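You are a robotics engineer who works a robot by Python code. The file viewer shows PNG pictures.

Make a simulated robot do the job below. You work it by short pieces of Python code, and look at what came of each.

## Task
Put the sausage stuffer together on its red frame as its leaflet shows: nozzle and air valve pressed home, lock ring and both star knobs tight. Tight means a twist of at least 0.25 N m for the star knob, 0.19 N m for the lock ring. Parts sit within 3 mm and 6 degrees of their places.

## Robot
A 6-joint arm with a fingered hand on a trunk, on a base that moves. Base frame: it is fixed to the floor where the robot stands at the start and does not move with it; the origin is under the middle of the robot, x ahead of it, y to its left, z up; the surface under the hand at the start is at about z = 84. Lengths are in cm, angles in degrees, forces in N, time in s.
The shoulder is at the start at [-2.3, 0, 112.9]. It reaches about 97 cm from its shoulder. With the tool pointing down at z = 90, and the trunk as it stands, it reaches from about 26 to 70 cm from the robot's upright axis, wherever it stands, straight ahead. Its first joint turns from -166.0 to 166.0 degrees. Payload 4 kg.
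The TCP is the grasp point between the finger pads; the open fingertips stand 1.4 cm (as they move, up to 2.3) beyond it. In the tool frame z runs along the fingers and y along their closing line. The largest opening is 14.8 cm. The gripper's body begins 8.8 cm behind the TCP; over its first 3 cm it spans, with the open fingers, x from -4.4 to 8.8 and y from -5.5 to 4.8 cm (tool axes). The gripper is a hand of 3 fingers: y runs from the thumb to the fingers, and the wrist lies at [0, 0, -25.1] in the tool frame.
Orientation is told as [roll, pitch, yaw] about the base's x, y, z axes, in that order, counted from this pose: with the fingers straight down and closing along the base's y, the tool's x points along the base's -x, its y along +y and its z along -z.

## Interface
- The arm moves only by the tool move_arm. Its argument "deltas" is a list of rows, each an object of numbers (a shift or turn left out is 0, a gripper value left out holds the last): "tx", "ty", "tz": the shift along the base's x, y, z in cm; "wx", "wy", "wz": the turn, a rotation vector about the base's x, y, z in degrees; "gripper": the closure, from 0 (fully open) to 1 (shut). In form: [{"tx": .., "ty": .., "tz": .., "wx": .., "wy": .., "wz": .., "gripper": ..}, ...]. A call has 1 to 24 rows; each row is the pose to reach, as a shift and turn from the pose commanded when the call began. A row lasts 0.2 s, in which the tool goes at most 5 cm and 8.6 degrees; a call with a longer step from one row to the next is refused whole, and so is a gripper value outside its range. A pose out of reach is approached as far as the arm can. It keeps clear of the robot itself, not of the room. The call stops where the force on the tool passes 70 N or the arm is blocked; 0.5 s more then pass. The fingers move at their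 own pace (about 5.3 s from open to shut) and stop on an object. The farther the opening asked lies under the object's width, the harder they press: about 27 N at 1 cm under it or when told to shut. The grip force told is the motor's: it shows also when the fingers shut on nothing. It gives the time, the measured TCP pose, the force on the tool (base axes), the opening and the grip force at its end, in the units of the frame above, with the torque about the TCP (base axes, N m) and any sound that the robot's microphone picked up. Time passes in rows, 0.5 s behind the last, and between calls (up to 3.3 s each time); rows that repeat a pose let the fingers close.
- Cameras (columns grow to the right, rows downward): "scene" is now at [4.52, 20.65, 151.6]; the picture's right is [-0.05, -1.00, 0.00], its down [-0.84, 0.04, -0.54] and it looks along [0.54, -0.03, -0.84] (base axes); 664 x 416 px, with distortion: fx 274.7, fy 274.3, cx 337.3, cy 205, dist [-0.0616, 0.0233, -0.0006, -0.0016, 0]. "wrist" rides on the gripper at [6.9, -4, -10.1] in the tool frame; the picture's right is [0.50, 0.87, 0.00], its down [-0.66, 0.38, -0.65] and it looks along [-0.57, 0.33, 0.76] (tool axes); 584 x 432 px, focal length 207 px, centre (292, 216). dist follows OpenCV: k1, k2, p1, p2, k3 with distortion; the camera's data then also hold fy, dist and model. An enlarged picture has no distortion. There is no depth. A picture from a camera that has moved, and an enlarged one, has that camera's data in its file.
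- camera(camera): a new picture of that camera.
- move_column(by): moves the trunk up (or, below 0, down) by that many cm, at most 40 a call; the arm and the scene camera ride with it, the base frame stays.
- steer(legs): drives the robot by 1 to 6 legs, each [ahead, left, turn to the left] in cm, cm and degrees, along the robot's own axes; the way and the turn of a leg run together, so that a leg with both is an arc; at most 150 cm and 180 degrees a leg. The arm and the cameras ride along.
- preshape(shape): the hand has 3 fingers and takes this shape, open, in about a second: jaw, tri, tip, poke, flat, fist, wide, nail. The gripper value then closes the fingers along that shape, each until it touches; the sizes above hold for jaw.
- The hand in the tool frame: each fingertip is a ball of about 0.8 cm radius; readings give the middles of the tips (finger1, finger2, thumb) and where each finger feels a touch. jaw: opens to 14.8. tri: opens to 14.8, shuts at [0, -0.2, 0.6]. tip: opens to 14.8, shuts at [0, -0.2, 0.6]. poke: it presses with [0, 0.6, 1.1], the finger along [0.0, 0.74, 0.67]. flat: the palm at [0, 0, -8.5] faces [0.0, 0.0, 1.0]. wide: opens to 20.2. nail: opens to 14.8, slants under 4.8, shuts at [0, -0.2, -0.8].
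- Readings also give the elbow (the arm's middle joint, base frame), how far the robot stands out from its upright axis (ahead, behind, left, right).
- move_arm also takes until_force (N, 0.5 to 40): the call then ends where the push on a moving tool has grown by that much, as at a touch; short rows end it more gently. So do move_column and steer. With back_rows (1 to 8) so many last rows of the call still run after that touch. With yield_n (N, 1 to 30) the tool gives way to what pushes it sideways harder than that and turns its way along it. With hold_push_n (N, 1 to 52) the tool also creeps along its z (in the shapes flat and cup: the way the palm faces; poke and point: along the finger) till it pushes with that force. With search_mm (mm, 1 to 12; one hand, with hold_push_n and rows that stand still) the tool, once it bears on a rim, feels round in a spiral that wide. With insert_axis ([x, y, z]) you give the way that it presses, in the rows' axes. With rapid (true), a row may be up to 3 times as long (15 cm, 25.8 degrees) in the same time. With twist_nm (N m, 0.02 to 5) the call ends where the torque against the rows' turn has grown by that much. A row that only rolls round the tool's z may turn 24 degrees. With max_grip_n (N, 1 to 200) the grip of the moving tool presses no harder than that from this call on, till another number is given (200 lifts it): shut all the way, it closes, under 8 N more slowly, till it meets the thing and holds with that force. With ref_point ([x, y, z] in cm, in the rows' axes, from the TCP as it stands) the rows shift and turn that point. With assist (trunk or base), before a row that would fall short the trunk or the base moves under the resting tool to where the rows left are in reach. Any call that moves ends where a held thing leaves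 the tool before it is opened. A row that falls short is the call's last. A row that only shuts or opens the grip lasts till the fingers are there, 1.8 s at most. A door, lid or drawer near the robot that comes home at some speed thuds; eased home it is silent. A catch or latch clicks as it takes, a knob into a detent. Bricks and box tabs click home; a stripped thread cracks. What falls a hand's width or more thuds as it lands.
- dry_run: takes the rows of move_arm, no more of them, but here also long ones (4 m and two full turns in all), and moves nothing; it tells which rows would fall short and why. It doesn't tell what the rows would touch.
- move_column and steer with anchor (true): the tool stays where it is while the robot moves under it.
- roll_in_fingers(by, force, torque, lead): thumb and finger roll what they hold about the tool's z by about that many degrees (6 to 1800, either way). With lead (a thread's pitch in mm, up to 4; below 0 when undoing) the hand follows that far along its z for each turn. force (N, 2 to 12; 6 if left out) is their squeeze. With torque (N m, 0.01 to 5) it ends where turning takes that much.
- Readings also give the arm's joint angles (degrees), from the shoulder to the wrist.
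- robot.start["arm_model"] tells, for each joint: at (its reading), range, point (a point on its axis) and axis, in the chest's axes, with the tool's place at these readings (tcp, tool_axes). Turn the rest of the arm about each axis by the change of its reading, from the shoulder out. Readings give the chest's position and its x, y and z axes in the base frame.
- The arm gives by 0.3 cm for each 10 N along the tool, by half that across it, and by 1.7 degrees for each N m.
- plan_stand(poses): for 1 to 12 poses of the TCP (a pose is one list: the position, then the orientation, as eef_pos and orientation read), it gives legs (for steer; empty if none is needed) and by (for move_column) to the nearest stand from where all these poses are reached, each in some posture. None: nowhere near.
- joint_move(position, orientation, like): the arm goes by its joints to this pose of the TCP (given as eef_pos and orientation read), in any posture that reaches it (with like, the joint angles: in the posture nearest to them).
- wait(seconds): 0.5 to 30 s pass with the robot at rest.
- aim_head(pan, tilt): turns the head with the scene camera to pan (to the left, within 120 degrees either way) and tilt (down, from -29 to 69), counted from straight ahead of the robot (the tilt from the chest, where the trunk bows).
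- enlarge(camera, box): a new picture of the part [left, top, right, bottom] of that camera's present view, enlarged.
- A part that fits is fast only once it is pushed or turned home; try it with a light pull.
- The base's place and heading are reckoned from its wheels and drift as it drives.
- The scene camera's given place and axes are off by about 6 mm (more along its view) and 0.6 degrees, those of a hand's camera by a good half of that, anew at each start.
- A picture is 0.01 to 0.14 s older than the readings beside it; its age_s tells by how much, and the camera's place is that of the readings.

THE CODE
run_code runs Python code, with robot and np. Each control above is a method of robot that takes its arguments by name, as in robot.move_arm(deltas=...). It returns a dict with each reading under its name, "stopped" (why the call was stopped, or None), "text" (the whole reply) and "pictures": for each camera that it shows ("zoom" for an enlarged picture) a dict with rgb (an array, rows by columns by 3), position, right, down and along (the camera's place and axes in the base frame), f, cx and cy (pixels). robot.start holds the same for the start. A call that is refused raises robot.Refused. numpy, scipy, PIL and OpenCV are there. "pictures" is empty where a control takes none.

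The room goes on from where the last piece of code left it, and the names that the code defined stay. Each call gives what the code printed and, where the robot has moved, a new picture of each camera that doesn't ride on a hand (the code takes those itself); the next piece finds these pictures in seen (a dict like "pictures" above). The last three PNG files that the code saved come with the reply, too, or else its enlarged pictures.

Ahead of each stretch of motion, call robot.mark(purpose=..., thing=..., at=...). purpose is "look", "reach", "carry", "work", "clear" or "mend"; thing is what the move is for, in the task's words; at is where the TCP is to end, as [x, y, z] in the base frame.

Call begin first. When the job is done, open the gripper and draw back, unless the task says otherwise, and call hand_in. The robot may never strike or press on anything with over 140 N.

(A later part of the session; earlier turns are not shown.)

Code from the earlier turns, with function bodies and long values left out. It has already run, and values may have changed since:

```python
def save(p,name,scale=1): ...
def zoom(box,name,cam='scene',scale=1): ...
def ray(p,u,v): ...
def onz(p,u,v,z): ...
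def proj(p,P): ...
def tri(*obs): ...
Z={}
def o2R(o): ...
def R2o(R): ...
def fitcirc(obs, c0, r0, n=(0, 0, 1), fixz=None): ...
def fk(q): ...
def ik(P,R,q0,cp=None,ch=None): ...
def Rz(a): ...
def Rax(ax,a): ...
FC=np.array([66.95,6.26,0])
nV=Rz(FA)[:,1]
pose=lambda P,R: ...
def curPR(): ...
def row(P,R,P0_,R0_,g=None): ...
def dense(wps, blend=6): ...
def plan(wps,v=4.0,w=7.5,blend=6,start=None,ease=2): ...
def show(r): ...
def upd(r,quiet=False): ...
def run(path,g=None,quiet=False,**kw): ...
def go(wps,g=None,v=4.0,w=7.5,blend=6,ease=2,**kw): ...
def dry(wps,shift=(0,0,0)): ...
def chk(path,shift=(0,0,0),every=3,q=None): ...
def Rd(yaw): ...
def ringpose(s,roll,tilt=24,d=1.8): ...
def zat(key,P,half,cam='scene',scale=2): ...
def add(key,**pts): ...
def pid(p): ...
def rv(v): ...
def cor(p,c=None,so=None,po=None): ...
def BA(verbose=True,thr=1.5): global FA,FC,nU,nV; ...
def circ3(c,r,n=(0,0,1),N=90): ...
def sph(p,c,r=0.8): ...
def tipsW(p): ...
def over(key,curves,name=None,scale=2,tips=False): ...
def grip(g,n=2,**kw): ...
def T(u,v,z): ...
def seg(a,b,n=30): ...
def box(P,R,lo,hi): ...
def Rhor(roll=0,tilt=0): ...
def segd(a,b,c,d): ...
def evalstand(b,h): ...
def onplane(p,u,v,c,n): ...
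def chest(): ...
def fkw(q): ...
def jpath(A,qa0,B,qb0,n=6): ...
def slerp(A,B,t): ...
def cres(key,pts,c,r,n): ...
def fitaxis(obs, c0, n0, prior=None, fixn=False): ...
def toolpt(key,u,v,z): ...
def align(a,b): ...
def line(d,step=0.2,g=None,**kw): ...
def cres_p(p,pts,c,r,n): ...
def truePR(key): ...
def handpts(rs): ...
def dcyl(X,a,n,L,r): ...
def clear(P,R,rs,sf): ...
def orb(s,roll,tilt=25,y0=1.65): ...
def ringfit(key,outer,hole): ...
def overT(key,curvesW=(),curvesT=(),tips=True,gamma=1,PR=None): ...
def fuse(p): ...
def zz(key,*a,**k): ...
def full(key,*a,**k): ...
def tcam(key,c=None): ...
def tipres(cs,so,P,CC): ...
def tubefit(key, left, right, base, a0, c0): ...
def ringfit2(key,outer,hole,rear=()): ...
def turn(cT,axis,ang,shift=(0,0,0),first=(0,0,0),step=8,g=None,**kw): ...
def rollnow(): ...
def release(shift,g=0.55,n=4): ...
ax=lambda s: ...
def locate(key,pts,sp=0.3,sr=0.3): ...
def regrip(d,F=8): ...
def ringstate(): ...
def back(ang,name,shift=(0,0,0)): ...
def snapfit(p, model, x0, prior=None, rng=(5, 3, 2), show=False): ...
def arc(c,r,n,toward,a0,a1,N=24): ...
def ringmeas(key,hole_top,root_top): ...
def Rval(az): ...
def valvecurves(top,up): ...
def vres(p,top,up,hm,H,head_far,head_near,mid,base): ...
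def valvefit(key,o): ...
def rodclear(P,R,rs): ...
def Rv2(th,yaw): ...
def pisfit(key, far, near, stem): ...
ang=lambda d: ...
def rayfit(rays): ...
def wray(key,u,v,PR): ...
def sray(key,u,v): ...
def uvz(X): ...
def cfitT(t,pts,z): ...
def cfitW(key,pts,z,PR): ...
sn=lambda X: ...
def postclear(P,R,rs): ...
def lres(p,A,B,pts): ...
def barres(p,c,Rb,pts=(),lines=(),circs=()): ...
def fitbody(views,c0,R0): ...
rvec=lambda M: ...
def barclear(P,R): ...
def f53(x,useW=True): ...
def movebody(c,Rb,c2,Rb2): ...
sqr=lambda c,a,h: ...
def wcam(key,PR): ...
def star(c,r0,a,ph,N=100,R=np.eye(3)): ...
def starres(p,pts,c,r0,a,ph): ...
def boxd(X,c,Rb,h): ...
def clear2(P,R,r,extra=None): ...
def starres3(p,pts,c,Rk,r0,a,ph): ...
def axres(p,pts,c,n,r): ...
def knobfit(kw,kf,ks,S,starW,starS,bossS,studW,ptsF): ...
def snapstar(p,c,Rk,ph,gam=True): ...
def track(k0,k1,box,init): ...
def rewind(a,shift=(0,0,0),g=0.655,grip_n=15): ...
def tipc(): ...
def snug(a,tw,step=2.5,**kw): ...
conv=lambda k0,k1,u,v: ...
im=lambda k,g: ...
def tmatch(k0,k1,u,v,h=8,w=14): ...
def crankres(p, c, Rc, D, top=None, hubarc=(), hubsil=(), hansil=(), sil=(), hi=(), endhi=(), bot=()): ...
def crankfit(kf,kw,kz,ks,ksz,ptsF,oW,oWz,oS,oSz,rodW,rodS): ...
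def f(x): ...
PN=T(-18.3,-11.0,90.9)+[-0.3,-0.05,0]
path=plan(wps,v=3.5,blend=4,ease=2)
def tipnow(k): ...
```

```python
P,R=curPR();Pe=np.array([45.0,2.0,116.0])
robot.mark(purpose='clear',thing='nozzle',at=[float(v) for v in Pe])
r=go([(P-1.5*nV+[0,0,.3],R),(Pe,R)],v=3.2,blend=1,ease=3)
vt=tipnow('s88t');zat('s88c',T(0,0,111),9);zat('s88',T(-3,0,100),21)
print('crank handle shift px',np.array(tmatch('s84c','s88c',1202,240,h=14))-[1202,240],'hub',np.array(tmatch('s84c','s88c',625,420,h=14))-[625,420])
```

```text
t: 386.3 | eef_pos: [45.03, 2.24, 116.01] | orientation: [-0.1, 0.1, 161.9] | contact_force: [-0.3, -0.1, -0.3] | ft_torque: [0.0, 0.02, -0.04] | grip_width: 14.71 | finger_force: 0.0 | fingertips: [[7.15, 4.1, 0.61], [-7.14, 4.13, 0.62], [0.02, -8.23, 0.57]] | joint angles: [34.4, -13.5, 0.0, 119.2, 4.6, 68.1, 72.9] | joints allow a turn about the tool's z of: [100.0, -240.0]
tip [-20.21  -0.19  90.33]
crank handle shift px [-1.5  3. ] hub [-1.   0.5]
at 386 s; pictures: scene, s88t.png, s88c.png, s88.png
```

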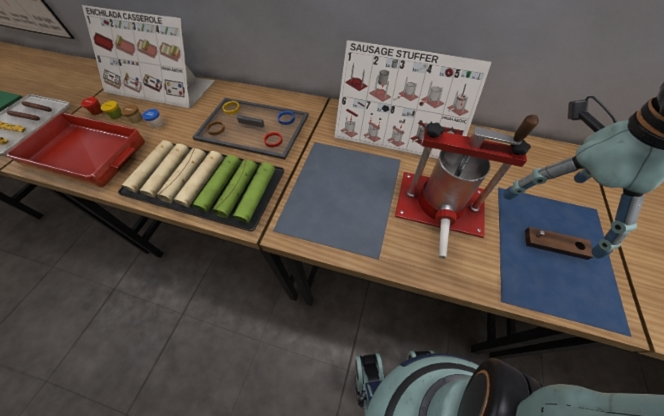

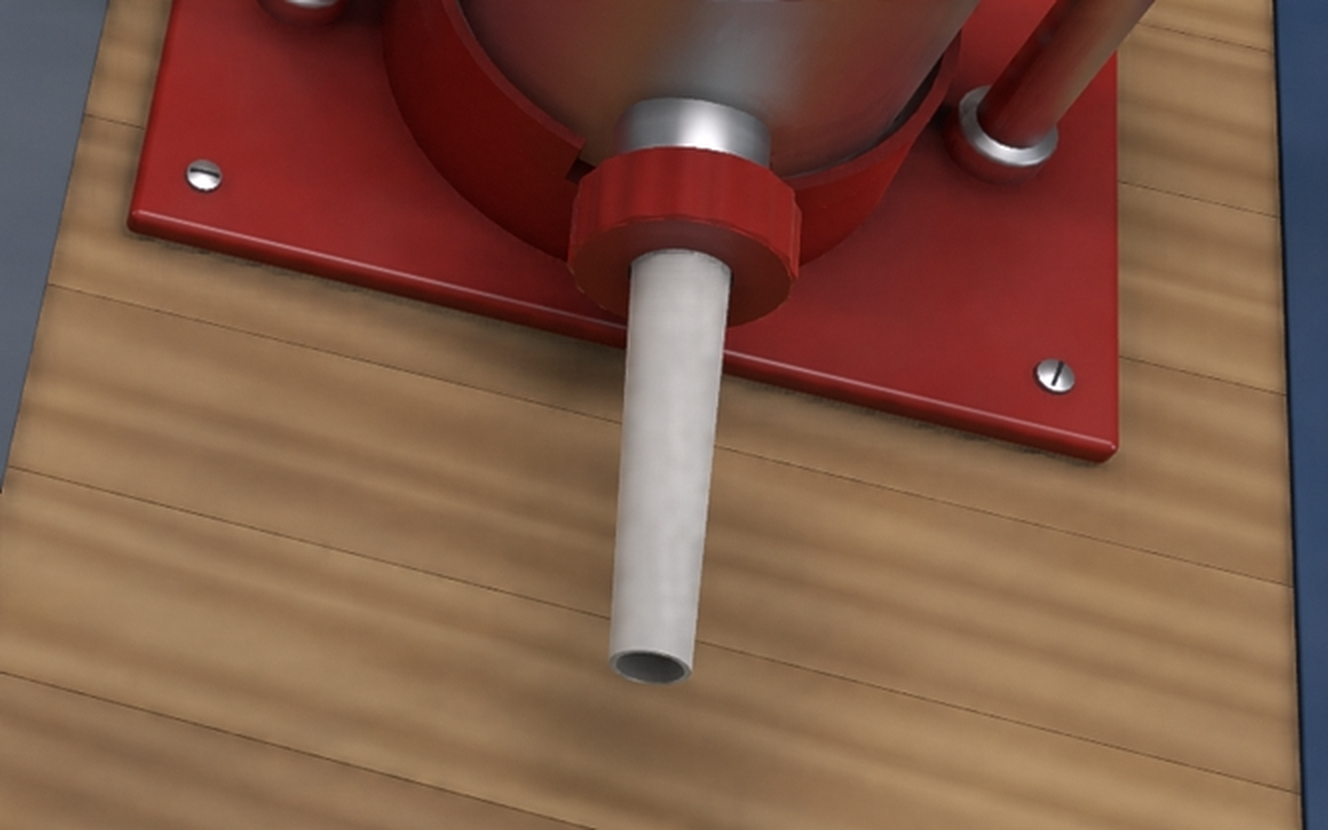

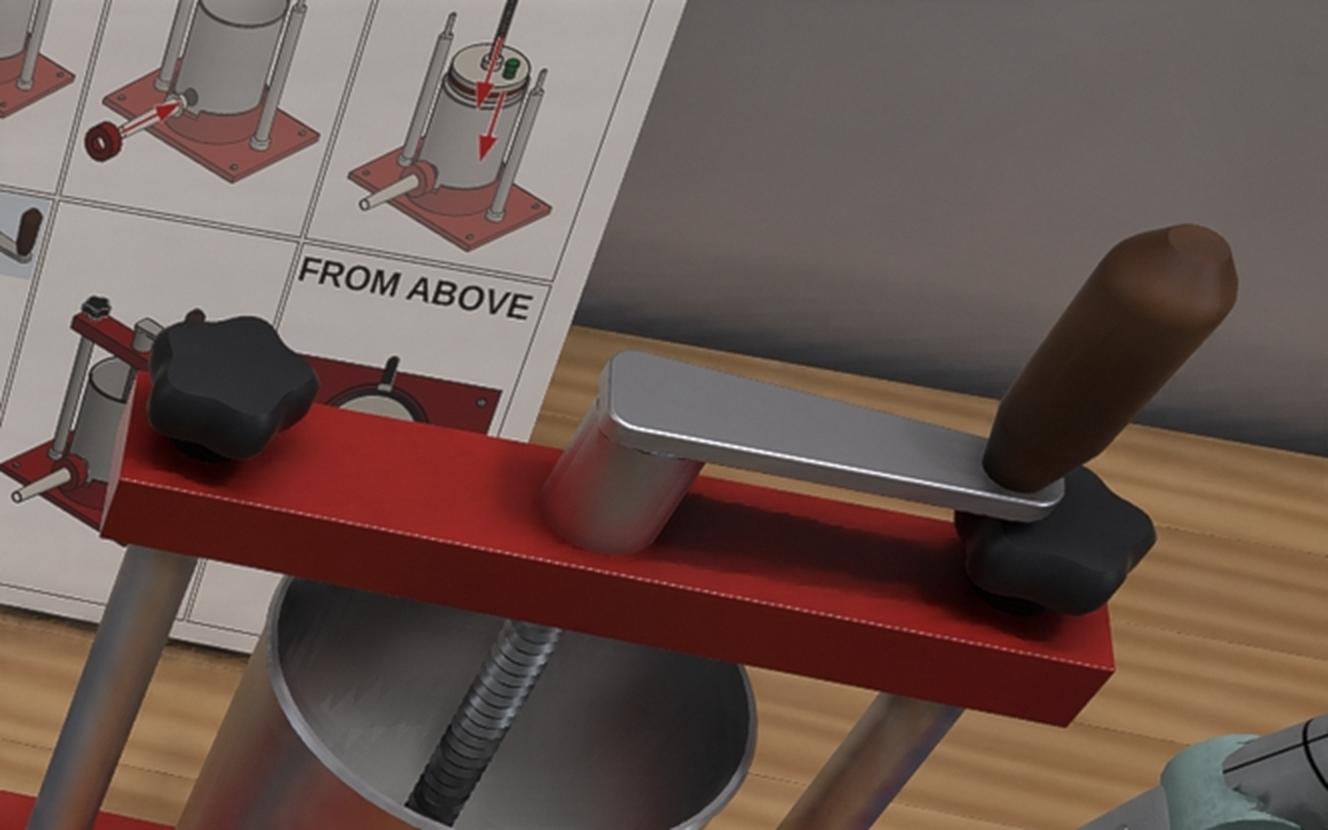

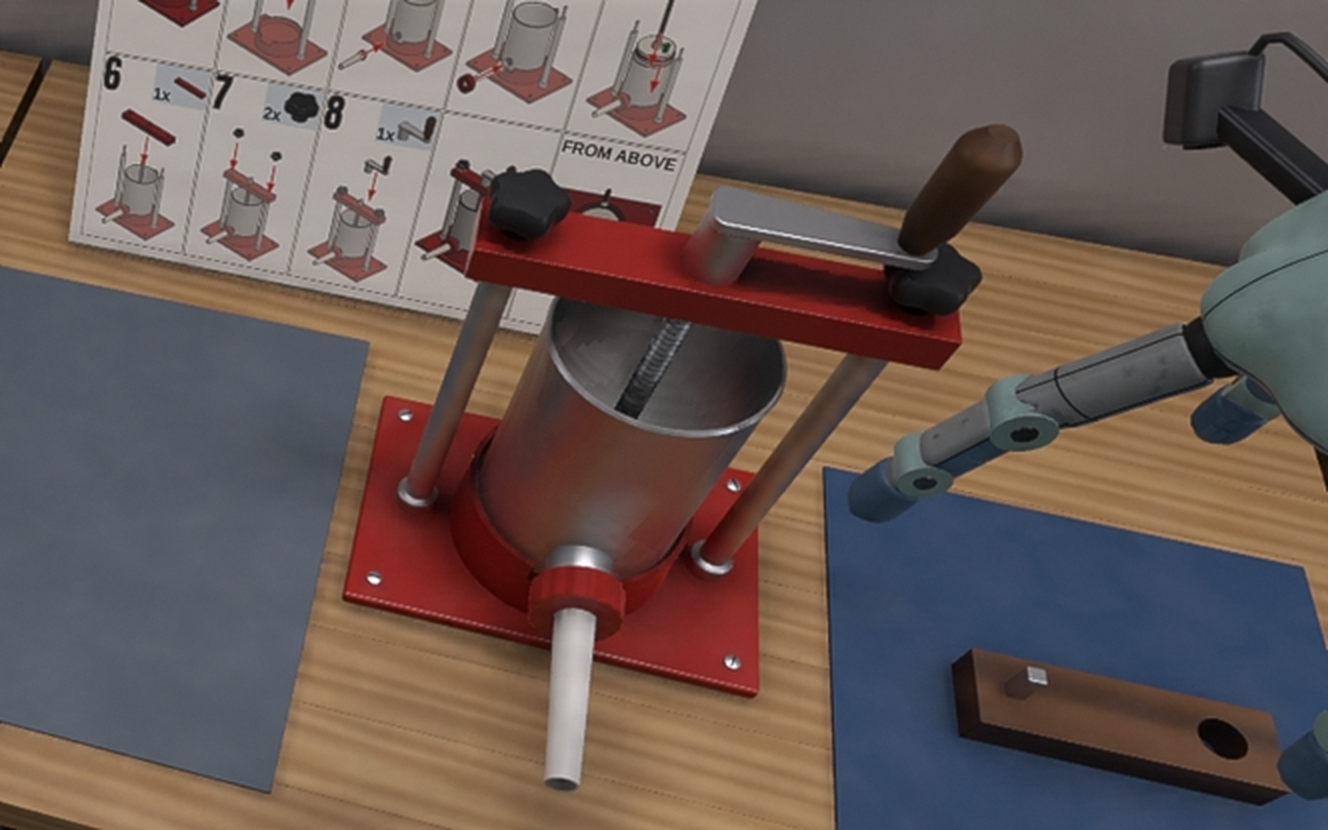

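Request:
hand_in()

```text
Handed in.
```

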